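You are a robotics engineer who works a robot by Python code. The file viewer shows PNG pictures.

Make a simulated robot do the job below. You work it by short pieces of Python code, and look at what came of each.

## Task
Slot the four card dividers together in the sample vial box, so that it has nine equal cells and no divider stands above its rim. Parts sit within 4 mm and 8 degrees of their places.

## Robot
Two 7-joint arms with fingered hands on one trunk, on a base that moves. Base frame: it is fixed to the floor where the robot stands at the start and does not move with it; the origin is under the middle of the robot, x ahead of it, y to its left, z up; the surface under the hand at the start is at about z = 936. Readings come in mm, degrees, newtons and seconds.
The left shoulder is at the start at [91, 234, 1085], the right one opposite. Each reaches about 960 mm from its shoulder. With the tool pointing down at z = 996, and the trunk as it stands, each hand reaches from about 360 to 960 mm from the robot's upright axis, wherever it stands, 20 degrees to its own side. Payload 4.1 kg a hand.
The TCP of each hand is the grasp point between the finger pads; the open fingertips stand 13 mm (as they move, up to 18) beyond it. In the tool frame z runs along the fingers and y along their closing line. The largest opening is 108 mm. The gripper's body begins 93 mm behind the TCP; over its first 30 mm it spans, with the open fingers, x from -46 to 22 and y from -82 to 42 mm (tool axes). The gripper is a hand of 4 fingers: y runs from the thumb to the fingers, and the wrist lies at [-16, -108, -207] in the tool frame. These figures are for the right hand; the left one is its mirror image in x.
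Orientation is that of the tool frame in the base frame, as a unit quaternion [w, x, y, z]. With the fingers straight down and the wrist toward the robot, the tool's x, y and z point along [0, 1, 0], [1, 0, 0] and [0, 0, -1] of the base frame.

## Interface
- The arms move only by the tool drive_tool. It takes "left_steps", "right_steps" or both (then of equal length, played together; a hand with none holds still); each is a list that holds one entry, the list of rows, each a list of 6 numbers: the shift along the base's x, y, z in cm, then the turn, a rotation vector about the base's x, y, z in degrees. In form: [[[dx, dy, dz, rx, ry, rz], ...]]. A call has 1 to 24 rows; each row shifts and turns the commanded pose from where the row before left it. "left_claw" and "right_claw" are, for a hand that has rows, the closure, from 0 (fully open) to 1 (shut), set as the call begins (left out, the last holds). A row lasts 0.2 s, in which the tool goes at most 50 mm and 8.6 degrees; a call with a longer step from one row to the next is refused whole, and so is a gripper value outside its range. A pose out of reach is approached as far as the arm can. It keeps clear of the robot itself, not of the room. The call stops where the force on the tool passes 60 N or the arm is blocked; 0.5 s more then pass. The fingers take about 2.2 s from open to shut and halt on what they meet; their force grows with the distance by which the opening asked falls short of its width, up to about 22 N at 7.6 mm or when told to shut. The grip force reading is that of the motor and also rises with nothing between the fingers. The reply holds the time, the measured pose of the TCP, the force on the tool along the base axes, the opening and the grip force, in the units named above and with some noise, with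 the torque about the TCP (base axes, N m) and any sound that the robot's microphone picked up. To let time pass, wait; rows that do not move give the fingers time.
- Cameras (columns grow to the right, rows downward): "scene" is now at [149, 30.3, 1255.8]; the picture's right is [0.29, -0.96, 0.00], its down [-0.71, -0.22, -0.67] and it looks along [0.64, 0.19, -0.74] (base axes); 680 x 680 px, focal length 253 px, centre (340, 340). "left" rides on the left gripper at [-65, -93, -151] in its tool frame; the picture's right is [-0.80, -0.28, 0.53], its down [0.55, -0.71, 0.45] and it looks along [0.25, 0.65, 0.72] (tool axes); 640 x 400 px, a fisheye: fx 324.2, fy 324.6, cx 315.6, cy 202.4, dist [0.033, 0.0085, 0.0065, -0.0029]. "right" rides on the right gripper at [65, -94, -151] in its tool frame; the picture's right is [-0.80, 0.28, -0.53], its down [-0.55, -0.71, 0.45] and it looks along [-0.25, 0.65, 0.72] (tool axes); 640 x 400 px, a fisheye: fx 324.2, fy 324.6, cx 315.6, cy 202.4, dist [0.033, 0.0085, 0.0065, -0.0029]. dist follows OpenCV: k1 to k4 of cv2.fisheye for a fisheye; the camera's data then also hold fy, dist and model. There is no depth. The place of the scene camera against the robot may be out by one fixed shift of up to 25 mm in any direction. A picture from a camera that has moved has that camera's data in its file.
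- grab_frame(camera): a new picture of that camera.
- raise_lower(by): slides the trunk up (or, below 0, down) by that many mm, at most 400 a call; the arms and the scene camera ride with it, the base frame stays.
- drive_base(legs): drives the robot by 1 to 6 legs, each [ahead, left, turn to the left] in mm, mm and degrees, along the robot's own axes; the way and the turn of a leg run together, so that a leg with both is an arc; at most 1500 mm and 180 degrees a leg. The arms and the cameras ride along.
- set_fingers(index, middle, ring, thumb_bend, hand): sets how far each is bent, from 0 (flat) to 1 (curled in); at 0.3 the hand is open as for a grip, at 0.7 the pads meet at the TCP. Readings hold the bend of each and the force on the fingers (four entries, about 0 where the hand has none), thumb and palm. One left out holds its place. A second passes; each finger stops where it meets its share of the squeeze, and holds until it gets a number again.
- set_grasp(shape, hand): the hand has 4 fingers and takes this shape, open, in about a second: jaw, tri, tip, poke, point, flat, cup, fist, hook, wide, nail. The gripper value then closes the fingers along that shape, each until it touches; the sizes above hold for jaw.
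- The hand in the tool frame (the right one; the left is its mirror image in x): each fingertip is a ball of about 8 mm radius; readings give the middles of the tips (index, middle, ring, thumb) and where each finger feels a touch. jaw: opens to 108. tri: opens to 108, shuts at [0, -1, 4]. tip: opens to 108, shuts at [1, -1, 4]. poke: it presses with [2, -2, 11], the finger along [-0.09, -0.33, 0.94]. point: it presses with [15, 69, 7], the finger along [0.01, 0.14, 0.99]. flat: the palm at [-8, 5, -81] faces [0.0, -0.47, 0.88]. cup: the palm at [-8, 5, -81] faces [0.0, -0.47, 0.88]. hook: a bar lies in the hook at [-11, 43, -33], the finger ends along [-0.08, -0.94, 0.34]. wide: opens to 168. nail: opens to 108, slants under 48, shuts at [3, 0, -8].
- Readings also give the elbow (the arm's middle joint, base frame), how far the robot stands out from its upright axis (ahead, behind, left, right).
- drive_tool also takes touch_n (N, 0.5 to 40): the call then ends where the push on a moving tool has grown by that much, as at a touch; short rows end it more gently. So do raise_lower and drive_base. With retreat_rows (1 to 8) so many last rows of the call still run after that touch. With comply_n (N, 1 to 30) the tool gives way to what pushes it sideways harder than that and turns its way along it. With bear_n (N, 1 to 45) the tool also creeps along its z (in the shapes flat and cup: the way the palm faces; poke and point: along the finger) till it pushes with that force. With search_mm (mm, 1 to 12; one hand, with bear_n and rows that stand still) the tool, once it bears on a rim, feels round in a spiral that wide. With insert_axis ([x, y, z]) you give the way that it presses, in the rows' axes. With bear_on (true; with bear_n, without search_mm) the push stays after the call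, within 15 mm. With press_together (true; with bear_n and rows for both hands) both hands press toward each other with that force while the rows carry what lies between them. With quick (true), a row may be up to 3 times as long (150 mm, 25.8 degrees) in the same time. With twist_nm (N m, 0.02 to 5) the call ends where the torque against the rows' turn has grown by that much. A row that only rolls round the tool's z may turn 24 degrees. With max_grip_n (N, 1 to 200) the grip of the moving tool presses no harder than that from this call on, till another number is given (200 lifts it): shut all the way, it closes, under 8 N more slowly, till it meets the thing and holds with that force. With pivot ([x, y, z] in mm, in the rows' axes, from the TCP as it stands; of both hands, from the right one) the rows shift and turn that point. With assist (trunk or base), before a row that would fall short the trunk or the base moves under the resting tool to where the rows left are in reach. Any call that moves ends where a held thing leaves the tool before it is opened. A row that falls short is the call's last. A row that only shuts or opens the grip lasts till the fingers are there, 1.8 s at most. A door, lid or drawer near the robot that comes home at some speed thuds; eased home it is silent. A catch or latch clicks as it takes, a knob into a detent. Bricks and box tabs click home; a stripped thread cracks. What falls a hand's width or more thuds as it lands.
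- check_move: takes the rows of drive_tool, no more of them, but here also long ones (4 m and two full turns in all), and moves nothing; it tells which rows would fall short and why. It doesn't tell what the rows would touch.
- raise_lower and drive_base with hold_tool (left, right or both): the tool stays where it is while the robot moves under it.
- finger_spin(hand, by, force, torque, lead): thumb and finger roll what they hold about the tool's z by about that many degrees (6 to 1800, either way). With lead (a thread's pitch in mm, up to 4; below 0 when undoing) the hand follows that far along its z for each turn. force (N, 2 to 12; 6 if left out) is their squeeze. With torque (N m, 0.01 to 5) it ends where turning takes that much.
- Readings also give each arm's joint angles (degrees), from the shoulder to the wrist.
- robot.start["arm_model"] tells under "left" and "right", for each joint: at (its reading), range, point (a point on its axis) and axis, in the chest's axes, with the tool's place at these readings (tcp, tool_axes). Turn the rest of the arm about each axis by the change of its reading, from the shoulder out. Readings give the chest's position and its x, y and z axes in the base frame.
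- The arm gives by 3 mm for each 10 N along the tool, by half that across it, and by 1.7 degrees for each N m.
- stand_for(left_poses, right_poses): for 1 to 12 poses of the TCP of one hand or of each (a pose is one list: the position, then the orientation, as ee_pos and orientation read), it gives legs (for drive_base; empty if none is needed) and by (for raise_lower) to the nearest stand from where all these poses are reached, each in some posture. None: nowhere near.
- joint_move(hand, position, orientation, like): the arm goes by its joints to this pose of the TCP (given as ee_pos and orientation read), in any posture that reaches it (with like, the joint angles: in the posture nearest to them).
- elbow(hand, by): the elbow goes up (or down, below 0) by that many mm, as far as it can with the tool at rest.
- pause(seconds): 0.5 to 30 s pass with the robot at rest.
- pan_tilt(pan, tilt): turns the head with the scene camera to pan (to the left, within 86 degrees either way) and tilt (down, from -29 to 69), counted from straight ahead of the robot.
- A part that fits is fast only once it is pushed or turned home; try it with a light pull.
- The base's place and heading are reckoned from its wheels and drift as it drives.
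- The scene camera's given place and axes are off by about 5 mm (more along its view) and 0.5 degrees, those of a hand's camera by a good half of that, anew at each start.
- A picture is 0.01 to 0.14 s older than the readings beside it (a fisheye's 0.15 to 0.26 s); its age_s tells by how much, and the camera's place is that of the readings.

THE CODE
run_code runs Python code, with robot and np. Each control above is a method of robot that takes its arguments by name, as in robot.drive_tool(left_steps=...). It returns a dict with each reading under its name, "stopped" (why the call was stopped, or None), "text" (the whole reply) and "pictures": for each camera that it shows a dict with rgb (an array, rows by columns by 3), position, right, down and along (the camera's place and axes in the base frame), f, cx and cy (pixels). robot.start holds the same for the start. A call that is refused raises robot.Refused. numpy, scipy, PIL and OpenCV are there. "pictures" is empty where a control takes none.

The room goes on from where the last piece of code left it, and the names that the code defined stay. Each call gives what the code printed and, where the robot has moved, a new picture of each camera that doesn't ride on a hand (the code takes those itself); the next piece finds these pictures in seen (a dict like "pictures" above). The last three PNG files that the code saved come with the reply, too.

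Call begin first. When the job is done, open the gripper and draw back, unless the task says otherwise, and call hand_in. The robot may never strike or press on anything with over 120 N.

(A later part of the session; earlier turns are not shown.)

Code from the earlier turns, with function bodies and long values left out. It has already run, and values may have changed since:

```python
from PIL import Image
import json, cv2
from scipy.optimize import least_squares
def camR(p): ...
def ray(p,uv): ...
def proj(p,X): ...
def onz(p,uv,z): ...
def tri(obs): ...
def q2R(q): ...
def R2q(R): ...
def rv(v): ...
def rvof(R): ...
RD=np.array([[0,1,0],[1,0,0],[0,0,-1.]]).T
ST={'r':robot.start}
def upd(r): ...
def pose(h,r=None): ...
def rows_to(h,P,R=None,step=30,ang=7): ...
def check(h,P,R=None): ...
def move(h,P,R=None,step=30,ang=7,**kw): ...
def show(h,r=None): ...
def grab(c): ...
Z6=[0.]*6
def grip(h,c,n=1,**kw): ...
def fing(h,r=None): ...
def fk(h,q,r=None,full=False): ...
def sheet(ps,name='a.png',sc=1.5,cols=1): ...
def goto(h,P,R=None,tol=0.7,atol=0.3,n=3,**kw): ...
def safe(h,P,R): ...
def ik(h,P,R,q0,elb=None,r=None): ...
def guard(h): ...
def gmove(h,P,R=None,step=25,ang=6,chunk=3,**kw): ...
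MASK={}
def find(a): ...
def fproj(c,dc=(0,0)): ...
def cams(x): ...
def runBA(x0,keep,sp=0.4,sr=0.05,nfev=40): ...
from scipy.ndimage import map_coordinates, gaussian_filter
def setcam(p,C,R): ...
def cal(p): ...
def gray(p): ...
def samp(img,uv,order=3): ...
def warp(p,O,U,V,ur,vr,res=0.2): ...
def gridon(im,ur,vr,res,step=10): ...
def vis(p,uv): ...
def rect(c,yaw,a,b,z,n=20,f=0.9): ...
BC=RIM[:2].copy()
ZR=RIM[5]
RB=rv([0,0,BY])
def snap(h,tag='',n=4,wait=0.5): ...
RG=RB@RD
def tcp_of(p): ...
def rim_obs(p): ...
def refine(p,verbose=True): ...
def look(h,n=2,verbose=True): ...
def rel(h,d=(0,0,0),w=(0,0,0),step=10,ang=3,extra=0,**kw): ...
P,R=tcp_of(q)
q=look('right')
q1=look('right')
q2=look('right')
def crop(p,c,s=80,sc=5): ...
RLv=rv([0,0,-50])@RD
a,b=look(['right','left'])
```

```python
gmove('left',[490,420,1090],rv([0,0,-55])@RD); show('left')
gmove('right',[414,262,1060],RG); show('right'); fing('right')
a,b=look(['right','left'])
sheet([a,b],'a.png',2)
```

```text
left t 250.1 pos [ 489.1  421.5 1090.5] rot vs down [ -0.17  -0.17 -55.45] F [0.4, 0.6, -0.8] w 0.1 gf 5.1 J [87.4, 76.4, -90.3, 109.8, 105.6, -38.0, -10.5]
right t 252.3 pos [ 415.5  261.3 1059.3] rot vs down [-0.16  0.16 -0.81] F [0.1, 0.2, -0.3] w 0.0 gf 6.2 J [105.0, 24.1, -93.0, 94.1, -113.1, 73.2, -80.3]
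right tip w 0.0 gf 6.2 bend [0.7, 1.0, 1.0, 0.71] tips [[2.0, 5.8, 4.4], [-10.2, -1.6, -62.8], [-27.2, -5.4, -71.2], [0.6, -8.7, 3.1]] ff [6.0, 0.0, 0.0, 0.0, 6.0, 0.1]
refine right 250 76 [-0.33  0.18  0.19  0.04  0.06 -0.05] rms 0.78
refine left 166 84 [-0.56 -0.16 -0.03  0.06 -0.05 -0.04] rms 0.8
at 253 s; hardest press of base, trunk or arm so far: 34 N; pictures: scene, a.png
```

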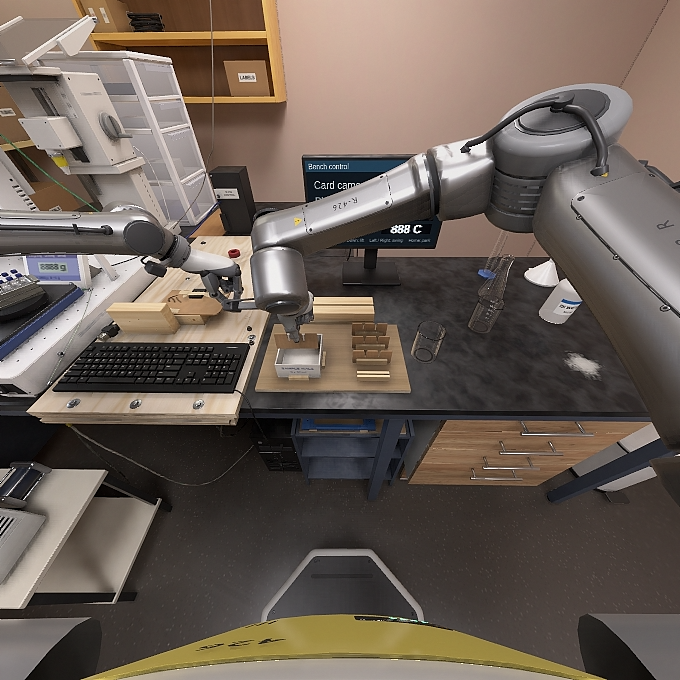

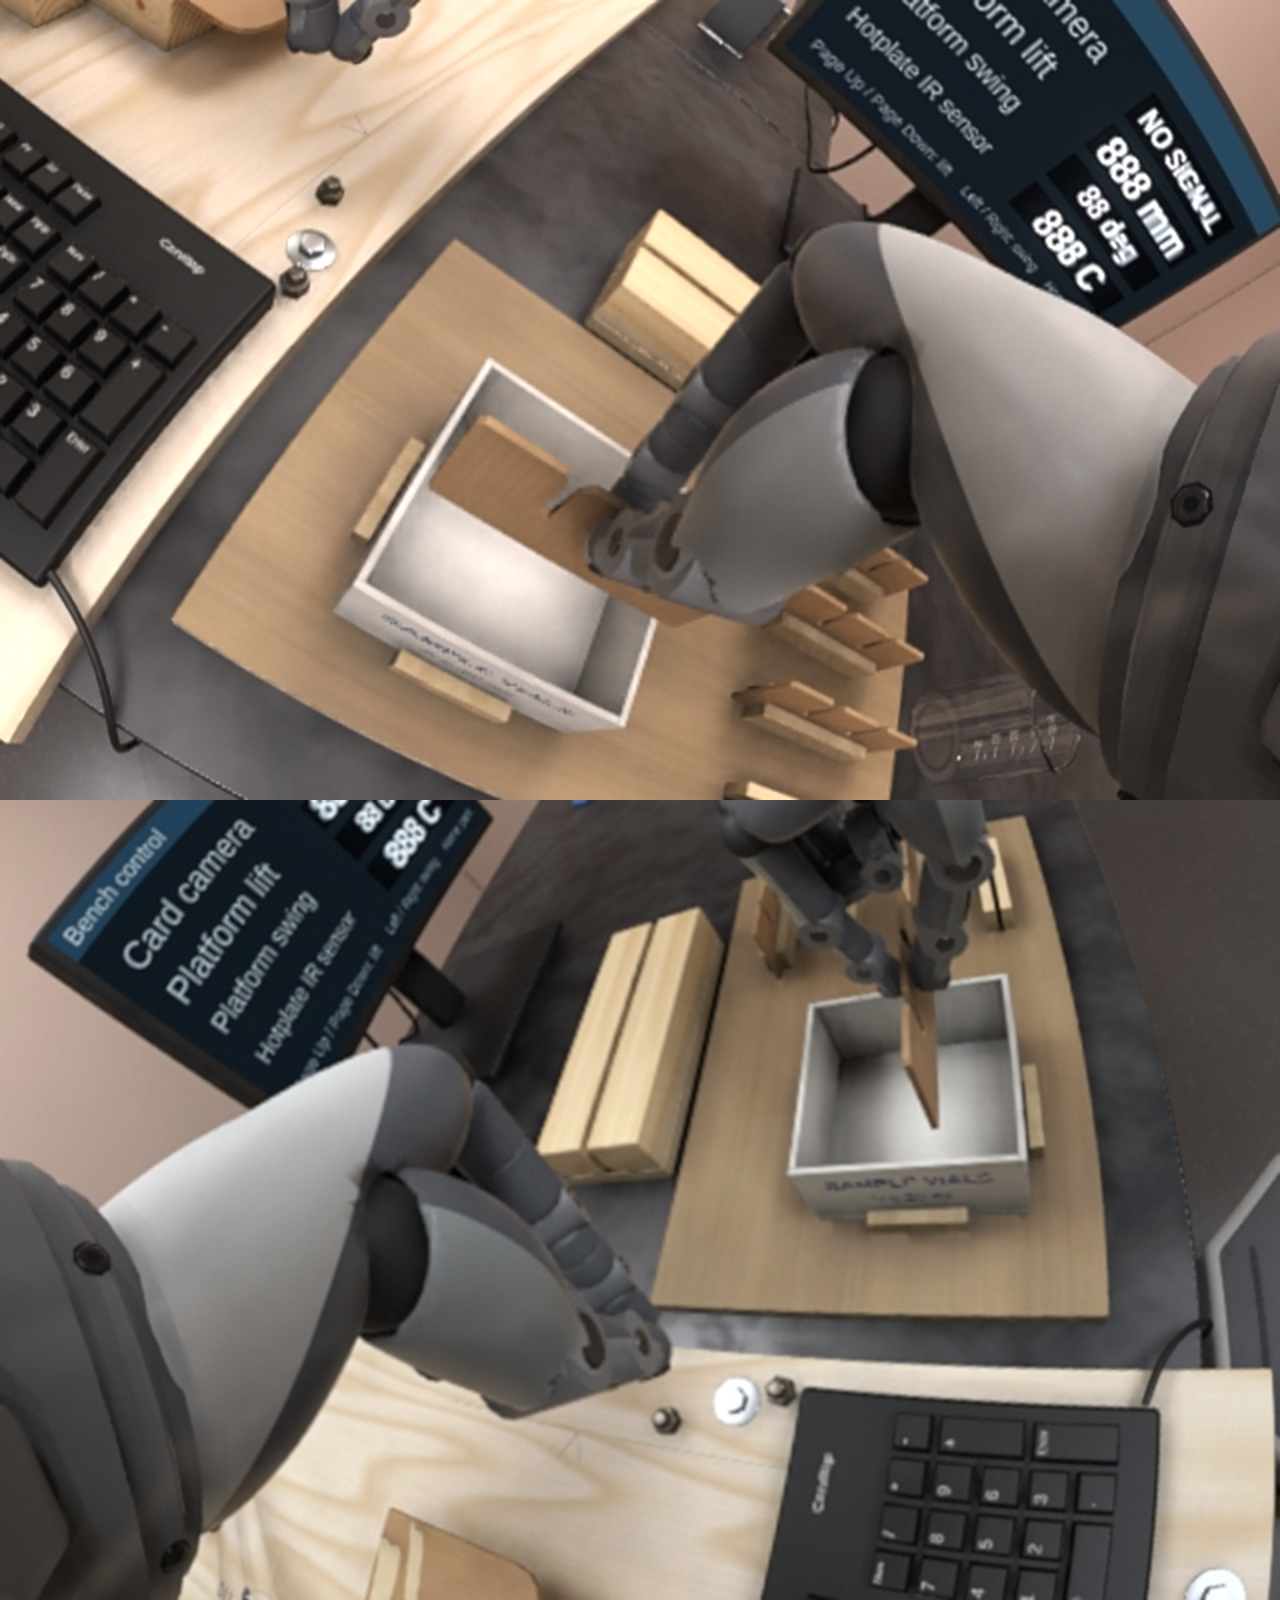

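```python
DIM=dict(L=101.0,H=45.0,T=3.0,S=17.5,W=4.0,D=23.5,M=9.5,MD=5.0,C=1.5)
def outline(d=None):
    d=d or DIM; a=d['L']/2; h=d['H']/2; c=d['C']
    P=[(-a+c,-h),(a-c,-h),(a,-h+c),(a,h-c),(a-c,h)]
    for s in [d['S'],-d['S']]:
        P+=[(s+d['M']/2,h),(s+d['W']/2,h-d['MD']),(s+d['W']/2,h-d['D']),(s-d['W']/2,h-d['D']),(s-d['W']/2,h-d['MD']),(s-d['M']/2,h)]
    P+=[(-a+c,h),(-a,h-c),(-a,-h+c)]
    return np.array(P)   # counter-clockwise in (u,w)
def inpoly(P,pts):
    x,y=pts[:,0:1],pts[:,1:2]; x1,y1=P[:,0],P[:,1]; x2,y2=np.roll(x1,-1),np.roll(y1,-1)
    with np.errstate(divide='ignore',invalid='ignore'):
        c=((y1>y)!=(y2>y))&(x<(x2-x1)*(y-y1)/(y2-y1)+x1)
    return c.sum(1)%2==1
def cpts(E,d=None):
    d=d or DIM; P=outline(d); Q=np.roll(P,-1,0); i=E[:,0].astype(int)
    uw=P[i]+(Q[i]-P[i])*E[:,1:2]
    return np.c_[E[:,2]*d['T']/2,uw]
def cedges(p,c,R,sp=1.5):
    P=outline(); Q=np.roll(P,-1,0); cam=R.T@(p['position']-c); sg=np.sign(cam[0]); E=[]
    for i in range(len(P)):
        l=np.linalg.norm(Q[i]-P[i])
        if l<4.5: continue
        t=(Q[i]-P[i])/l; m=np.array([t[1],-t[0]]); side=m@(cam[1:]-P[i])>0
        for s in np.arange(1.2,l-1.0,sp)/l:
            E.append((i,s,sg,0 if side else 1,t[0],t[1]))     # 1: silhouette, 0: crease
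            if side: E.append((i,s,-sg,1,t[0],t[1]))
    E=np.array(E); X=cpts(E)
    bk=E[:,2]!=sg; occ=np.zeros(len(E),bool)
    for f in [0.35,0.7,1.0]:
        lam=np.minimum(f*DIM['T']/np.maximum(np.abs(cam[0]-X[:,0]),1e-3),0.9)
        occ|=bk&inpoly(P,(X+(cam-X)*lam[:,None])[:,1:])
    return E[~occ]
def iscard(rgb):
    r,g,b=rgb[...,0],rgb[...,1],rgb[...,2]
    return ((r-b)/(r+1)>0.25)&(r>35)
def card_obs(p,c,R,win,sig=0.6,occl=None):
    key='sm%.1f'%sig
    if key not in p: p[key]=[gaussian_filter(p['rgb'][...,k].astype(float),sig) for k in range(3)]
    im=p[key]; E=cedges(p,c,R); Xl=cpts(E); X=c+Xl@R.T; T=np.c_[np.zeros(len(E)),E[:,4:6]]@R.T
    Mo=np.c_[np.zeros(len(E)),E[:,5],-E[:,4]]@R.T
    uv=proj(p,X); t=proj(p,X+0.5*T)-uv; t/=np.linalg.norm(t,axis=1)[:,None]; nn=np.stack([-t[:,1],t[:,0]],1)
    nn*=np.sign(((proj(p,X+0.5*Mo)-uv)*nn).sum(1))[:,None]
    back=E[:,2]!=np.sign((R.T@(p['position']-c))[0])
    oth=proj(p,X-(E[:,2]*DIM['T'])[:,None]*R[:,0])-uv
    nn[back]*=-np.sign((oth[back]*nn[back]).sum(1))[:,None]
    s=np.arange(-win,win+.01,0.1)
    def col(o):
        pts=uv[:,None,:]+(s[None,:,None]+o)*nn[:,None,:]
        return np.stack([np.mean([samp(k,pts+a*t[:,None,:],1) for a in (-0.7,0,0.7)],0) for k in im],-1)
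    g=np.linalg.norm(col(0.5)-col(-0.5),axis=-1)
    cin=col(-1.3); cout=col(1.3)
    lm=np.zeros_like(g,bool); lm[:,1:-1]=(g[:,1:-1]>=g[:,:-2])&(g[:,1:-1]>=g[:,2:])
    okc=iscard(cin)&((E[:,3:4]==1)|iscard(cout))
    sc=np.where(lm&okc,np.minimum(g,25)*np.exp(-0.5*(s/(0.7*win))**2),0)
    j=sc.argmax(1); ii=np.arange(len(E)); ok=(sc.max(1)>0)&(g[ii,j]>4)
    ok&=(uv[:,0]>3)&(uv[:,0]<636)&(uv[:,1]>3)&(uv[:,1]<396)
    # a dark grey neighbour is a finger, not the outline
    co=cout[ii,j]; fing_=(~iscard(co))&(co.mean(1)<p.get('dark',0))
    ok&=~fing_
    if occl is not None: ok&=~occl(p,X)
    w=np.clip(g[ii,j]/15,0.3,1)
    return dict(E=E[ok],uv=(uv+s[j][:,None]*nn)[ok],nn=nn[ok],w=w[ok],n=len(E))
def finger_occl(p,X):
    occ=np.zeros(len(X),bool); C=p['position']
    d=X-C; L=np.linalg.norm(d,axis=1); d=d/L[:,None]
    for h in ['left','right']:
        P,R=p[h+'_pose']; tp=p[h+'_tips']
        for tip,dirv in [(tp[0],np.array([0,0.55,-0.83])),(tp[3],np.array([0,-0.35,-0.94]))]:
            for k,rad in [(0,9),(8,10),(16,11),(25,12),(35,13),(48,15),(60,17)]:
                S=P+R@(tip+k*dirv); a=(S-C)@d.T; dist=np.linalg.norm(C+d*a[:,None]-S,axis=1)
                occ|=(dist<rad)&(a<L+rad)&(a>0)
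    uv=proj(p,X); ins=(uv[:,0]>0)&(uv[:,0]<639)&(uv[:,1]>0)&(uv[:,1]<399)
    occ[ins]|=cv2.dilate(MASK[p['hand']],np.ones((9,9)))[uv[ins,1].astype(int),uv[ins,0].astype(int)]==0
    return occ
def fitcard(ps,c,R,wins=(8,6,4,3,2,1.5,1.2),free=(),prior=(3,3,3,5,5,5),occl=finger_occl,verbose=True):
    c0=np.array(c,float); R0=R.copy(); x=np.zeros(6+len(free)); d0=dict(DIM)
    def un(x):
        d=dict(d0)
        for k,n in enumerate(free): d[n]=d0[n]+x[6+k]
        return c0+R0@x[:3],R0@rv(x[3:6]),d
    for win in wins:
        c,R,d=un(x); obs=[card_obs(p,c,R,win,0.6 if win<4 else 1.0,occl) for p in ps]; sc=max(0.3,win/4)
        def res(x):
            c,R,d=un(x); e=[]
            for p,o in zip(ps,obs):
                if len(o['E']): e.append(((proj(p,c+cpts(o['E'],d)@R.T)-o['uv'])*o['nn']).sum(1)/sc); e[-1]=np.sign(e[-1])*np.sqrt(np.log1p(e[-1]**2))*o['w']
            return np.concatenate(e+[x[:6]/np.array(prior),x[6:]/2])
        s=least_squares(res,x,jac='3-point',diff_step=None); x=s.x
    c,R,d=un(x)
    cov=np.linalg.inv(s.jac.T@s.jac)
    if verbose:
        rm=[np.sqrt(np.mean((((proj(p,c+cpts(o['E'],d)@R.T)-o['uv'])*o['nn']).sum(1))**2)) if len(o['E']) else 0 for p,o in zip(ps,obs)]
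        print('fit n',[(len(o['E']),o['n']) for o in obs],'rms',np.round(rm,2),'shift',x[:6],'sd',np.sqrt(np.diag(cov))[:6],{k:round(d[k],2) for k in free})
    return c,R,obs
def overlay(p,cards,obs=None,s=90,sc=4,centre=None):
    cen=np.round(proj(p,cards[0][0] if centre is None else centre)[0]).astype(int); im=crop(p,cen,s,sc).copy()
    f=lambda uv:np.round(((uv-cen+s)+0.5)*sc-0.5).astype(int)
    for c,R in cards:
        for u in f(proj(p,c+cpts(cedges(p,c,R))@R.T)): cv2.circle(im,(int(u[0]),int(u[1])),1,(0,255,0),-1)
    if obs is not None:
        for u in f(obs['uv']): cv2.circle(im,(int(u[0]),int(u[1])),1,(255,0,255),-1)
    return im
def ov(ps,cards,obs=None,name='a.png',**kw):
    Image.fromarray(np.hstack([overlay(p,cards,None if obs is None else obs[i],**kw) for i,p in enumerate(ps)])).save(name)
P,R=tcp_of(a)
c0=P+np.array([-3,2,-19]); R0_=RB@rv([0,6,0])
c,Rc,obs=fitcard([a,b],c0,R0_); print(c,rvof(RB.T@Rc))
ov([a,b],[(c,Rc)],obs)
```

```text
fit n [(183, 332), (196, 307)] rms [0.34 0.37] shift [ 1.47  0.8   1.22  0.56 -2.23  0.79] sd [0.06 0.04 0.1  0.13 0.06 0.07] {}
[ 414.27  262.95 1041.39] [0.6  3.77 0.76]
at 253 s; hardest press of base, trunk or arm so far: 34 N; pictures: a.png
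```

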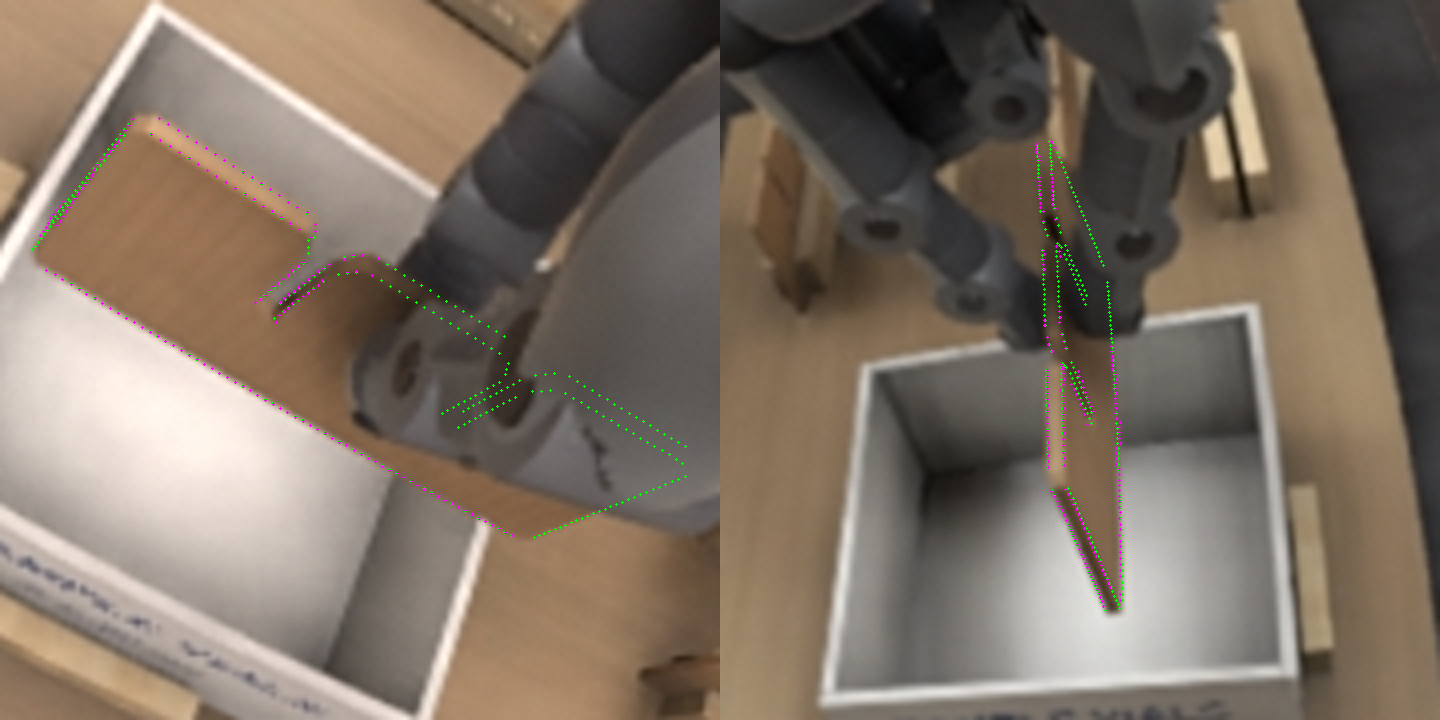

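```python
DIM.update(L=100.8,S=17.4)
c,Rc,obs=fitcard([a,b],c,Rc,wins=(2,1.5,1.2),free=('L','H','T','S'))
c,Rc,obs=fitcard([a,b],c,Rc,wins=(2,1.5,1.2))
HELD={}
def sethold(h,p,c,R):
    P,Rt=tcp_of(p); HELD[h]=(Rt.T@(c-P),Rt.T@R); print('in hand',HELD[h][0],rvof(Rt.T@R@HELD0.get(h,np.eye(3)).T))
HELD0={'right':RD.T}
def card_to(h,p,c,R,cd,Rd,**kw):
    P,Rt=tcp_of(p); D=Rd@R.T; Pn=cd+D@(P-c)
    print('move',Pn-P,rvof(D)); return rel(h,Pn-P,rvof(D),**kw)
def inbox(c,R,R0=np.eye(3)): return RB.T@(c-np.r_[BC,0]),rvof(RB.T@R@R0.T)
def boxp(x,y,z): return np.r_[BC,0]+RB@np.array([x,y,z],float)
def measure(h,cams=('right','left'),wins=(5,3,2,1.5,1.2),R0=np.eye(3),**kw):
    ps=look(list(cams)); own=ps[list(cams).index(h)]
    P,Rt=tcp_of(own); c,R,obs=fitcard(ps,P+Rt@HELD[h][0],Rt@HELD[h][1],wins=wins,**kw)
    sethold(h,own,c,R); print('in box frame',*inbox(c,R,R0)); ov(ps,[(c,R)],obs)
    return ps,own,c,R
sethold('right',a,c,Rc)
card_to('right',a,c,Rc,boxp(17.4,0,ZR+8+22.5),RB); show('right')
move('left',[520,410,1075]); show('left')
ps,own,c,Rc=measure('right')
```

```text
fit n [(172, 332), (198, 309)] rms [0.28 0.39] shift [-0.02  0.41 -0.05 -0.29 -0.41 -0.12] sd [0.06 0.44 0.12 0.17 0.13 0.08] {'L': np.float64(99.84), 'H': np.float64(45.74), 'T': np.float64(2.86), 'S': np.float64(17.18)}
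fit n [(182, 332), (198, 307)] rms [0.34 0.37] shift [ 0.01 -0.31  0.06  0.25  0.42  0.11] sd [0.05 0.04 0.1  0.13 0.06 0.07] {}
in hand [ 2.91 -1.39 17.92] [ 3.61  0.75 -0.73]
move [ 32.8   -0.5  -12.91] [-0.63 -3.77 -0.75]
right t 254.8 pos [ 448.6  259.9 1048.3] rot vs down [-0.41 -3.81 -1.54] F [0.4, 0.5, -0.2] w 0.0 gf 5.8 J [104.1, 22.7, -94.8, 90.8, -117.7, 71.9, -79.6]
left t 255.8 pos [ 518.8  410.6 1076.4] rot vs down [ -0.08  -0.08 -55.45] F [0.4, -0.2, -0.2] w 0.1 gf 4.4 J [87.1, 71.4, -90.8, 103.5, 106.9, -37.7, -12.7]
refine right 244 61 [-0.6   0.37 -0.03 -0.04 -0.01 -0.1 ] rms 0.69
refine left 185 82 [-0.43  0.59  0.09 -0.05 -0.03  0.06] rms 0.76
fit n [(183, 332), (196, 309)] rms [0.36 0.39] shift [ 0.01 -0.18 -0.02 -0.44  0.28 -0.12] sd [0.05 0.04 0.11 0.16 0.06 0.07] {}
in hand [ 2.73 -1.38 17.94] [ 3.89  0.3  -0.62]
in box frame [  17.05    0.23 1029.46] [-0.13  0.09 -0.07]
at 257 s; hardest press of base, trunk or arm so far: 34 N; pictures: scene, a.png
```

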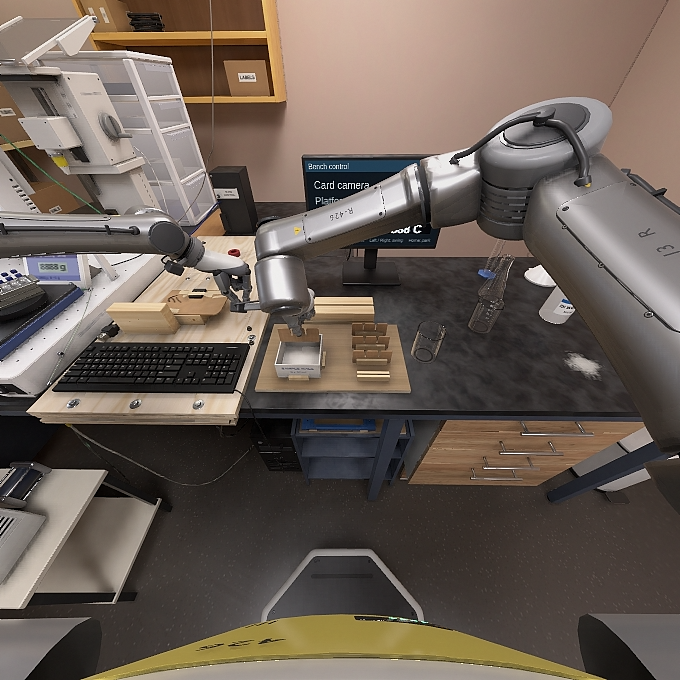

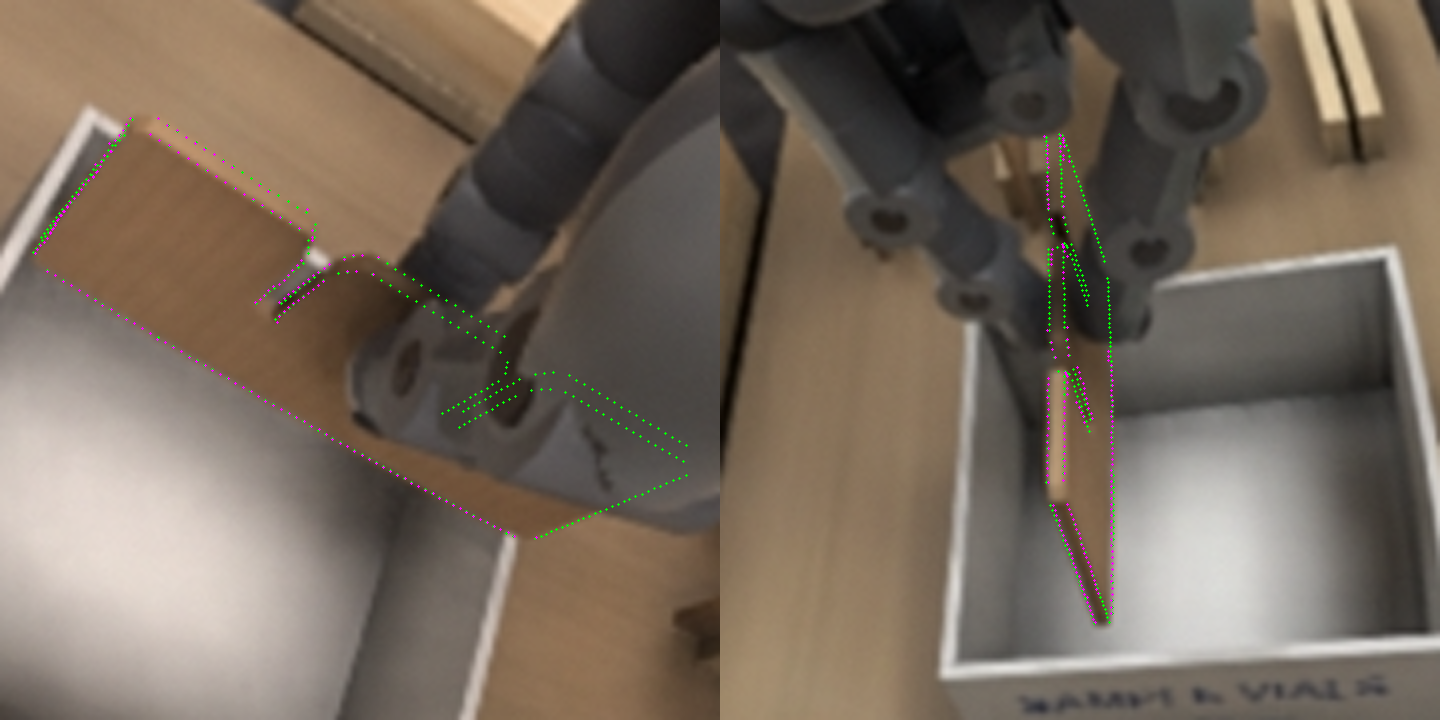

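```python
r=rel('right',[0.3,-0.2,-7],step=3,touch_n=2.5,extra=3); show('right'); print(r.get('right_mean force'))
r=rel('right',[0,0,-8],step=1,touch_n=2,extra=3); show('right'); print(r.get('right_mean force'))
ps,own,c,Rc=measure('right'); print(own['right_F'])
```

```text
right t 258.5 pos [ 447.4  259.6 1039.7] rot vs down [-0.32 -3.73 -1.54] F [-0.8, 0.5, 0.3] w 0.0 gf 5.6 J [103.6, 22.3, -95.2, 90.6, -118.4, 71.7, -79.0]
[0.11, -0.04, -0.08]
right t 261.2 pos [ 448.   259.8 1032.4] rot vs down [-0.32 -3.73 -1.54] F [0.3, -0.1, 0.5] w 0.0 gf 6.2 J [103.0, 21.9, -95.6, 90.5, -119.1, 71.5, -78.5]
[0.12, -0.36, -0.01]
refine right 233 73 [-0.6   0.1  -0.36 -0.03 -0.   -0.05] rms 0.72
refine left 191 79 [-0.37  0.49  0.01 -0.05 -0.02  0.05] rms 0.76
fit n [(188, 332), (185, 310)] rms [0.39 0.35] shift [-0.19  0.18  0.23  0.38 -0.06  0.11] sd [0.05 0.04 0.1  0.14 0.06 0.07] {}
in hand [ 2.91 -1.56 17.7 ] [ 3.84  0.68 -0.72]
in box frame [  16.33    0.49 1014.49] [0.24 0.03 0.03]
[ 0.09  0.08 -0.27]
at 262 s; hardest press of base, trunk or arm so far: 34 N; pictures: scene, a.png
```

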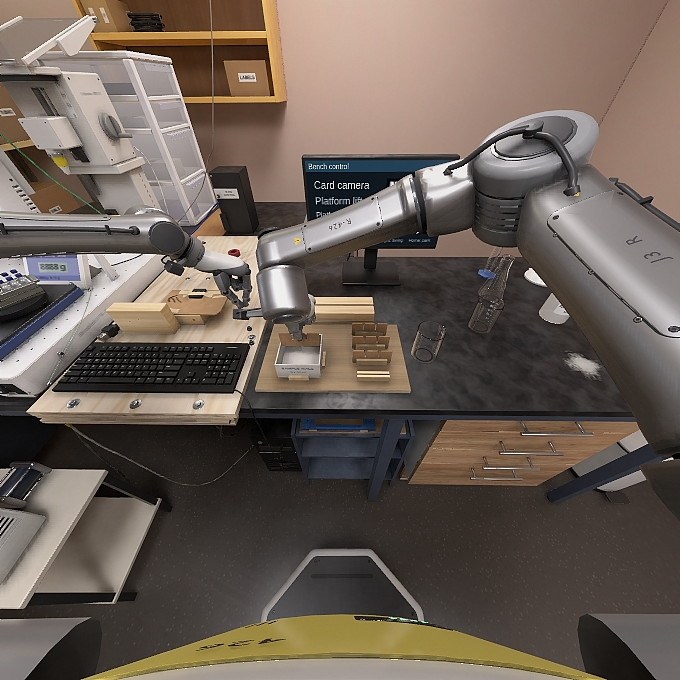

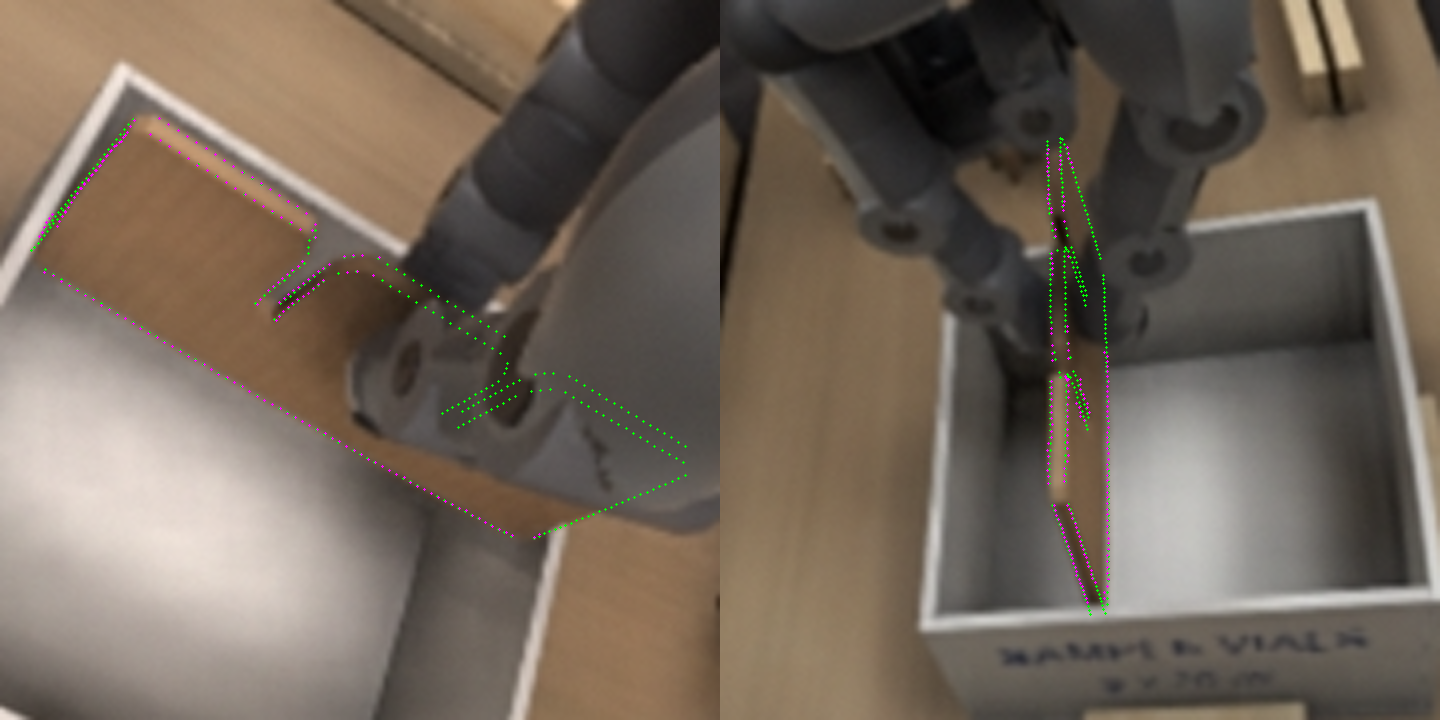

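```python
OTHERS=[]
def occl_all(p,X):
    occ=finger_occl(p,X); C=p['position']
    lam=(ZR-X[:,2])/(C[2]-X[:,2]); Y=(X+(C-X)*lam[:,None]-np.r_[BC,0])@RB
    occ|=(X[:,2]<ZR)&(np.abs((X-np.r_[BC,0])@RB)[:,:2].max(1)<53)&(np.abs(Y[:,:2]).max(1)>50.0)
    for c,R in OTHERS:
        cl=R.T@(C-c); Xl=(X-c)@R
        for off in (-2.3,0,2.3):
            with np.errstate(divide='ignore',invalid='ignore'): lam=(off-Xl[:,0])/(cl[0]-Xl[:,0])
            Y=Xl+(cl-Xl)*lam[:,None]
            occ|=(lam>0)&(lam<1)&(np.abs(Y[:,1])<51)&(np.abs(Y[:,2])<23.3)
    return occ
r=rel('right',[1.0,-0.4,-15],step=2,touch_n=2,extra=3); show('right'); print(r.get('right_mean force'))
r=rel('right',[0.3,0,-20],step=2,touch_n=2,extra=3); show('right'); print(r.get('right_mean force'))
ps,own,c,Rc=measure('right',occl=occl_all); print(own['right_F'])
```

```text
right t 264.9 pos [ 449.   259.  1017.9] rot vs down [-0.32 -3.73 -1.54] F [-0.6, 1.0, 1.3] w 0.0 gf 6.0 J [101.8, 21.3, -96.4, 90.2, -120.5, 70.9, -77.7]
[-0.09, -0.12, -0.02]
right t 268.2 pos [447.6 259.3 998. ] rot vs down [-0.32 -3.73 -1.54] F [-0.2, -0.1, -0.3] w 0.0 gf 6.3 J [100.3, 20.1, -97.4, 89.4, -122.2, 70.3, -76.6]
[0.3, -0.49, -0.35]
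refine right 188 69 [-0.03  0.11 -0.85  0.    0.04 -0.07] rms 0.71
refine left 183 74 [-0.45  0.43 -0.04 -0.04 -0.04  0.06] rms 0.71
fit n [(142, 332), (122, 312)] rms [0.23 0.43] shift [ 0.08  0.18 -0.07 -0.09 -0.12 -0.04] sd [0.05 0.06 0.1  0.16 0.07 0.09] {}
in hand [ 3.09 -1.49 17.77] [ 3.72  0.59 -0.69]
in box frame [ 17.28   0.06 979.88] [ 0.17 -0.1   0.01]
[ 0.16  0.14 -0.12]
at 269 s; hardest press of base, trunk or arm so far: 34 N; pictures: scene, a.png
```

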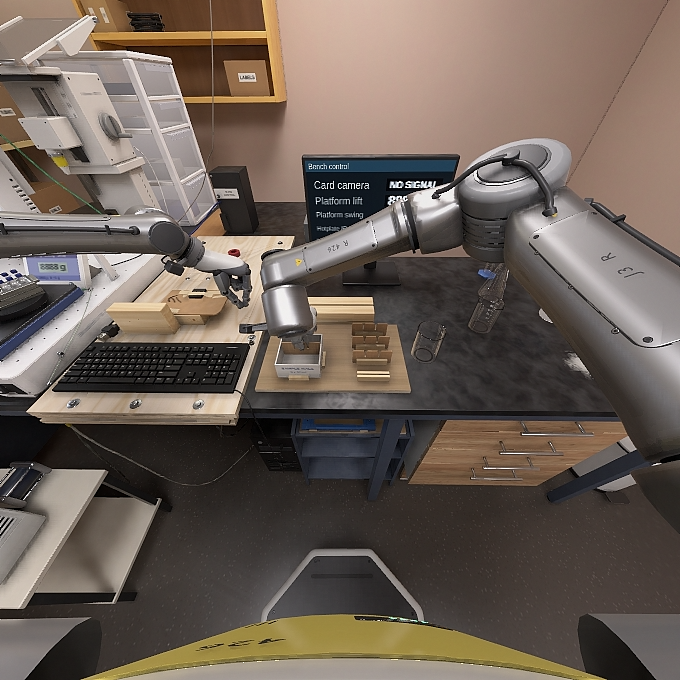

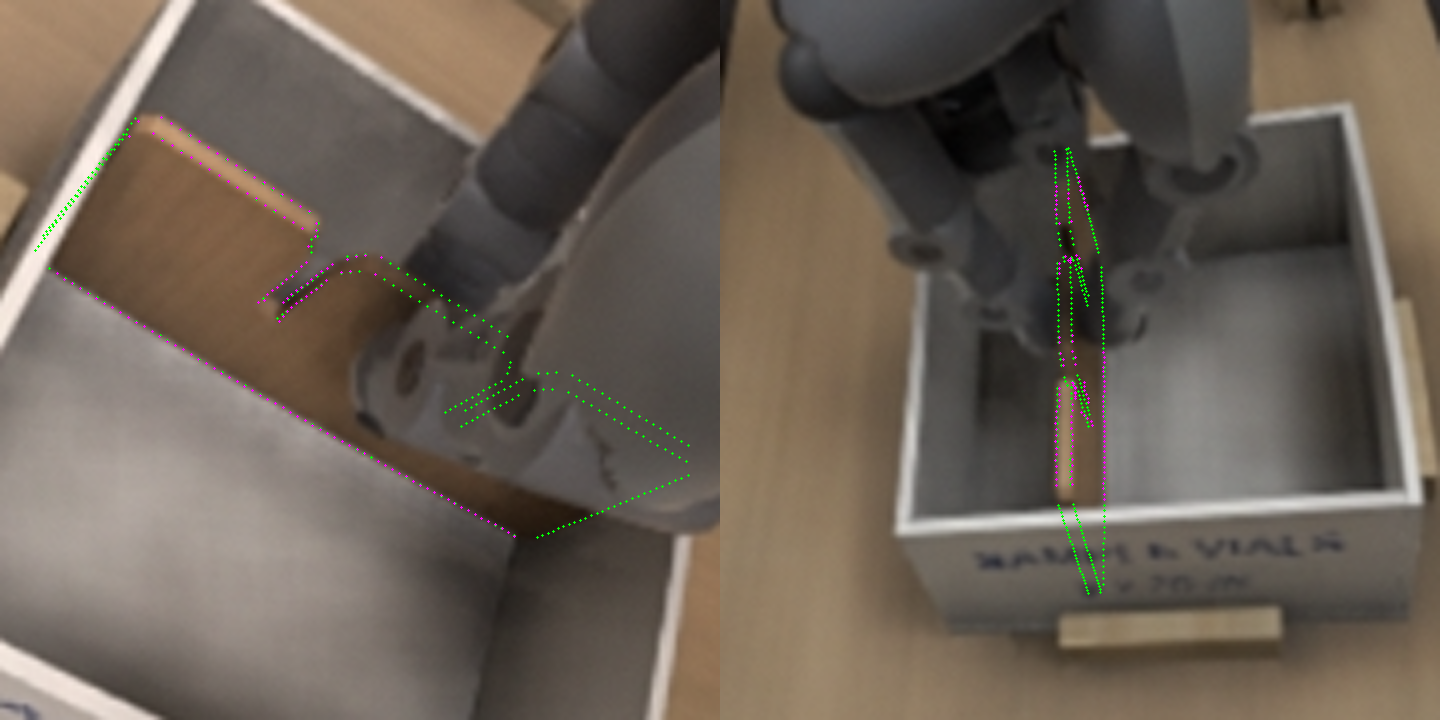

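```python
def meanF(h,t=1.0):
    r=upd(robot.pause(seconds=t)); return np.array(r[h+'_mean force'])
def setdown(h,maxd=6,st=0.5,thr=0.7):
    F0=meanF(h,1.5); d=0
    while d<maxd:
        rel(h,[0,0,-st]); d+=st; Fm=meanF(h)-F0
        print(round(d,2),Fm,ST['r'][h+'_ee_pos'],ST['r'][h+'_finger forces'])
        if Fm[2]>thr: return True
    return False
rel('right',[0.2,0,-3.5],step=1,touch_n=2)
setdown('right',5)
ps,own,c,Rc=measure('right',occl=occl_all); print(own['right_F'])
```

```text
0.5 [ 0.01  0.13 -0.03] [449.5, 257.9, 993.2] [6.1, 0.0, 0.1, 0.0, 6.0, 0.0]
1.0 [-0.04  0.27  0.17] [449.5, 257.9, 993.2] [6.0, 0.0, 0.1, 0.0, 6.0, 0.0]
1.5 [-0.13  0.17  0.15] [448.8, 258.3, 992.4] [5.7, 0.0, 0.1, 0.0, 5.6, 0.0]
2.0 [-0.12  0.    0.05] [448.8, 258.3, 992.4] [5.8, 0.1, 0.0, 0.1, 5.8, 0.1]
2.5 [ 0.15 -0.07  0.72] [449.3, 259.4, 992.5] [5.8, 0.1, 0.0, 0.0, 5.8, 0.1]
refine right 195 69 [-0.15  0.36 -0.09 -0.02  0.02 -0.05] rms 0.68
refine left 187 73 [-0.39  0.5  -0.12 -0.07 -0.03  0.06] rms 0.72
fit n [(134, 332), (123, 312)] rms [0.22 0.49] shift [ 0.1   0.11 -0.24  0.79  0.04  0.17] sd [0.08 0.06 0.15 0.24 0.07 0.14] {}
in hand [ 3.21 -1.41 18.01] [ 3.76  1.39 -0.83]
in box frame [ 18.05  -0.31 973.79] [ 0.95 -0.08  0.17]
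[ 0.33 -0.23  0.46]
at 282 s; hardest press of base, trunk or arm so far: 34 N; pictures: scene, a.png
```

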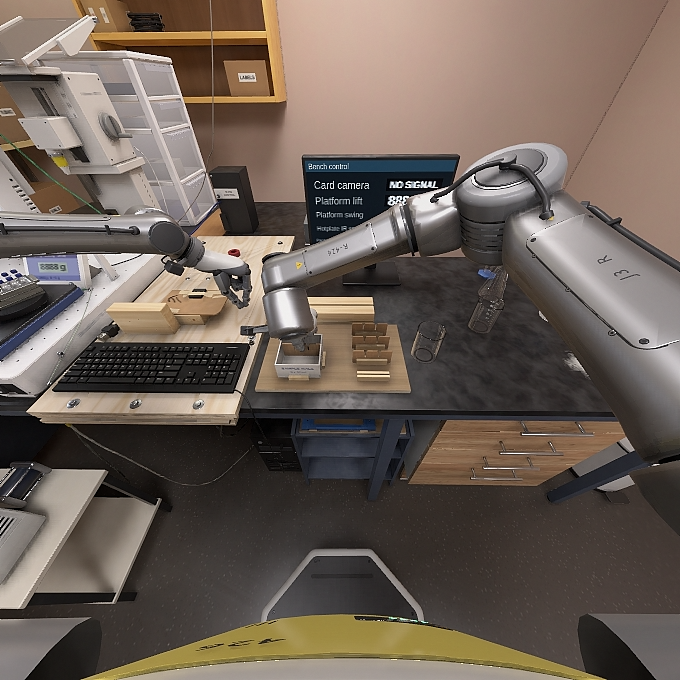

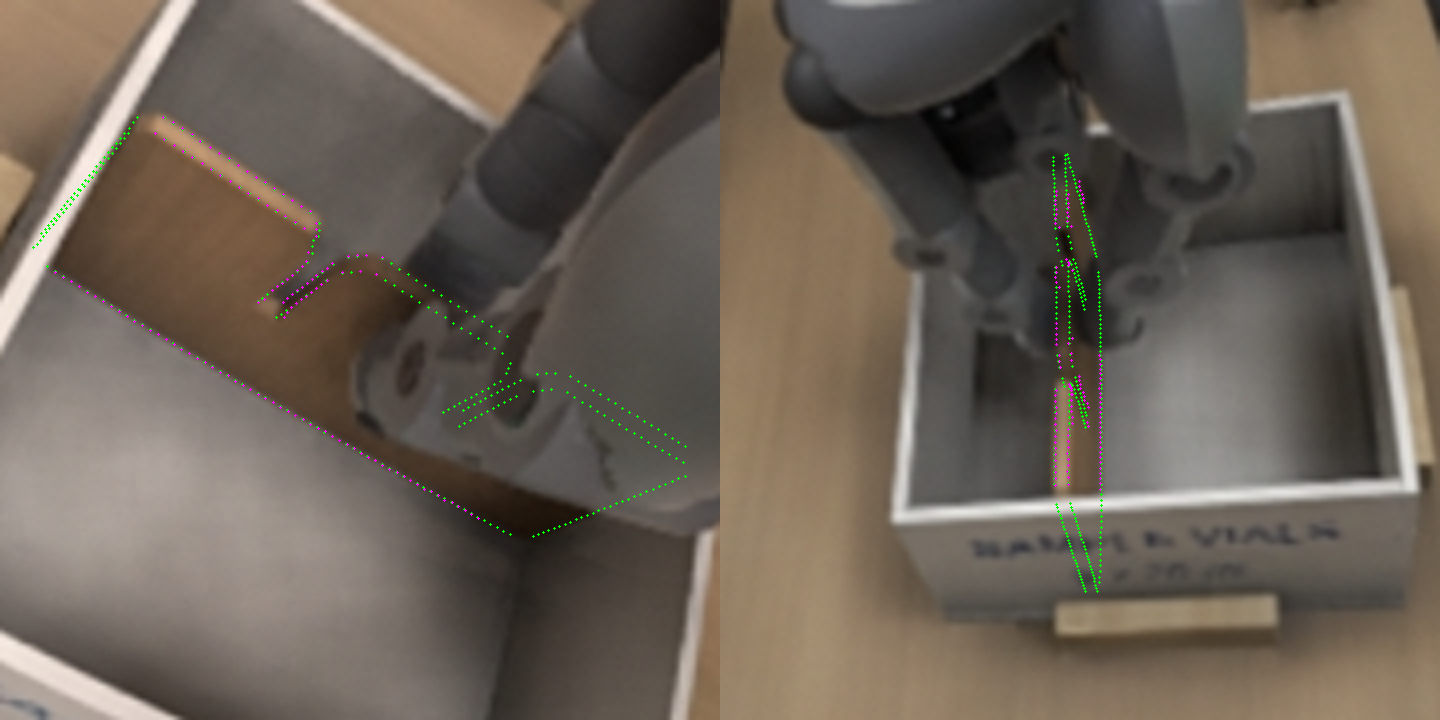

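```python
def zoom(ps,cen,s=90,sc=4,name='a.png'):
    Image.fromarray(np.hstack([crop(p,proj(p,cen)[0],s,sc) for p in ps])).save(name)
grip('right',1.0,n=3,max_grip_n=2); fing('right'); print(meanF('right'))
grip('right',0.94,n=3); fing('right'); print(meanF('right')); fing('right')
ps=look(['right','left'])
c1,R1,obs=fitcard(ps,c,RB,wins=(4,3,2,1.5,1.2),occl=occl_all,prior=(3,1,0.5,0.2,3,3)); print(inbox(c1,R1)); ov(ps,[(c1,R1)],obs)
```

```text
right tip w 0.0 gf 2.2 bend [0.68, 0.97, 0.99, 0.7] tips [[1.4, 7.0, 5.2], [-10.9, -3.7, -57.2], [-27.3, -6.7, -65.5], [0.9, -8.9, 2.3]] ff [2.7, 0.0, 0.1, 0.1, 2.8, 0.0]
[0.11 0.11 2.07]
right tip w 9.6 gf 0.0 bend [0.67, 0.93, 0.95, 0.66] tips [[0.4, 10.6, 4.0], [-9.7, -3.8, -51.1], [-26.8, -7.8, -59.6], [0.0, -12.0, 2.8]] ff [0.0, 0.0, 0.0, 0.0, 0.1, 0.0]
[0.01 0.16 0.07]
right tip w 9.6 gf 0.1 bend [0.67, 0.93, 0.95, 0.66] tips [[0.4, 10.6, 4.0], [-9.7, -3.8, -51.1], [-26.8, -7.8, -59.6], [0.0, -12.0, 2.8]] ff [0.0, 0.1, 0.1, 0.0, 0.1, 0.0]
refine right 188 67 [ 0.2   0.42  0.08 -0.02  0.02 -0.05] rms 0.79
refine left 191 71 [-0.41  0.42 -0.13 -0.06 -0.05  0.06] rms 0.78
fit n [(114, 332), (147, 311)] rms [0.21 0.52] shift [-0.01 -0.19  0.28  0.15  0.47 -0.23] sd [0.05 0.06 0.12 0.13 0.07 0.07] {}
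(array([ 18.04,  -0.49, 974.07]), array([ 0.15,  0.47, -0.23]))
at 288 s; hardest press of base, trunk or arm so far: 34 N; pictures: scene, a.png
```

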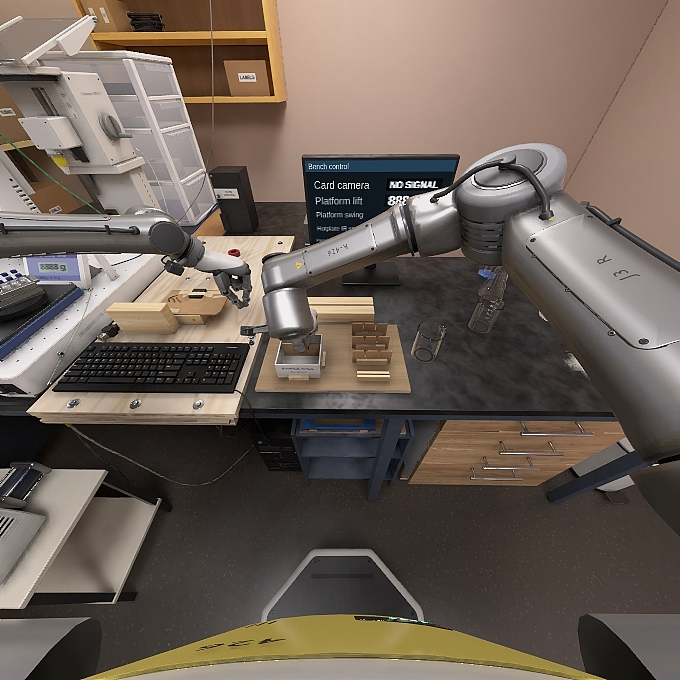

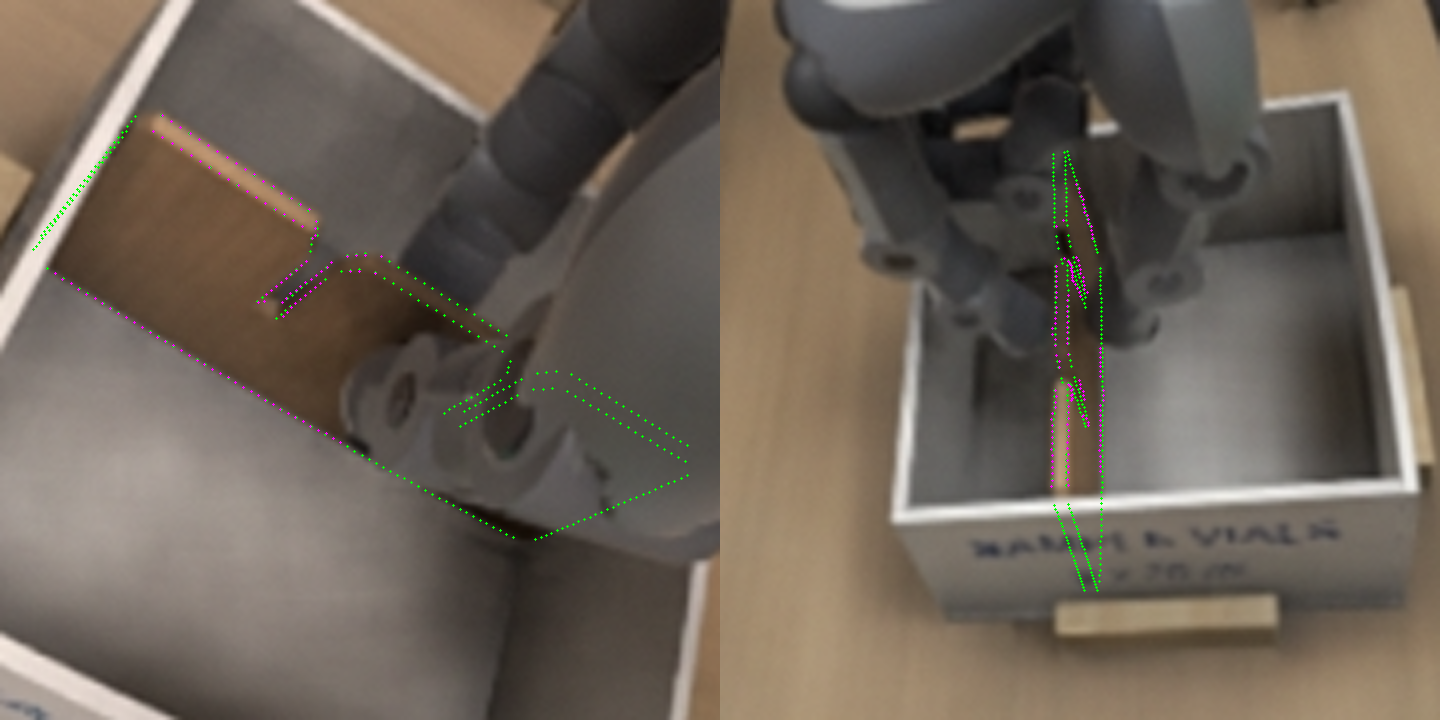

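```python
rel('right',[0,0,20],step=1.5); rel('right',[0,0,50],step=8); show('right')
rel('right',[0,-60,0],step=20)
ps=look(['right','left'])
c1,R1,obs=fitcard(ps,c1,RB,wins=(4,3,2,1.5,1.2),occl=occl_all,prior=(3,1,0.5,0.2,3,3)); print(inbox(c1,R1)); ov(ps,[(c1,R1)],obs)
```

```text
right t 293.0 pos [ 449.5  259.7 1061. ] rot vs down [-0.32 -3.73 -1.54] F [0.8, 1.0, 1.3] w 9.6 gf 0.1 J [105.1, 23.5, -94.2, 90.8, -116.5, 72.2, -80.6]
refine right 245 100 [ 0.17  0.5   0.18  0.02  0.04 -0.01] rms 0.61
refine left 189 100 [-0.37  0.65 -0.17 -0.08 -0.04  0.05] rms 0.74
fit n [(282, 308), (208, 312)] rms [0.34 0.47] shift [-0.03 -0.12  0.22 -0.03  0.32 -0.25] sd [0.04 0.05 0.1  0.12 0.05 0.06] {}
(array([ 18.01,  -0.61, 974.29]), array([-0.03,  0.32, -0.25]))
at 295 s; hardest press of base, trunk or arm so far: 34 N; pictures: scene, a.png
```

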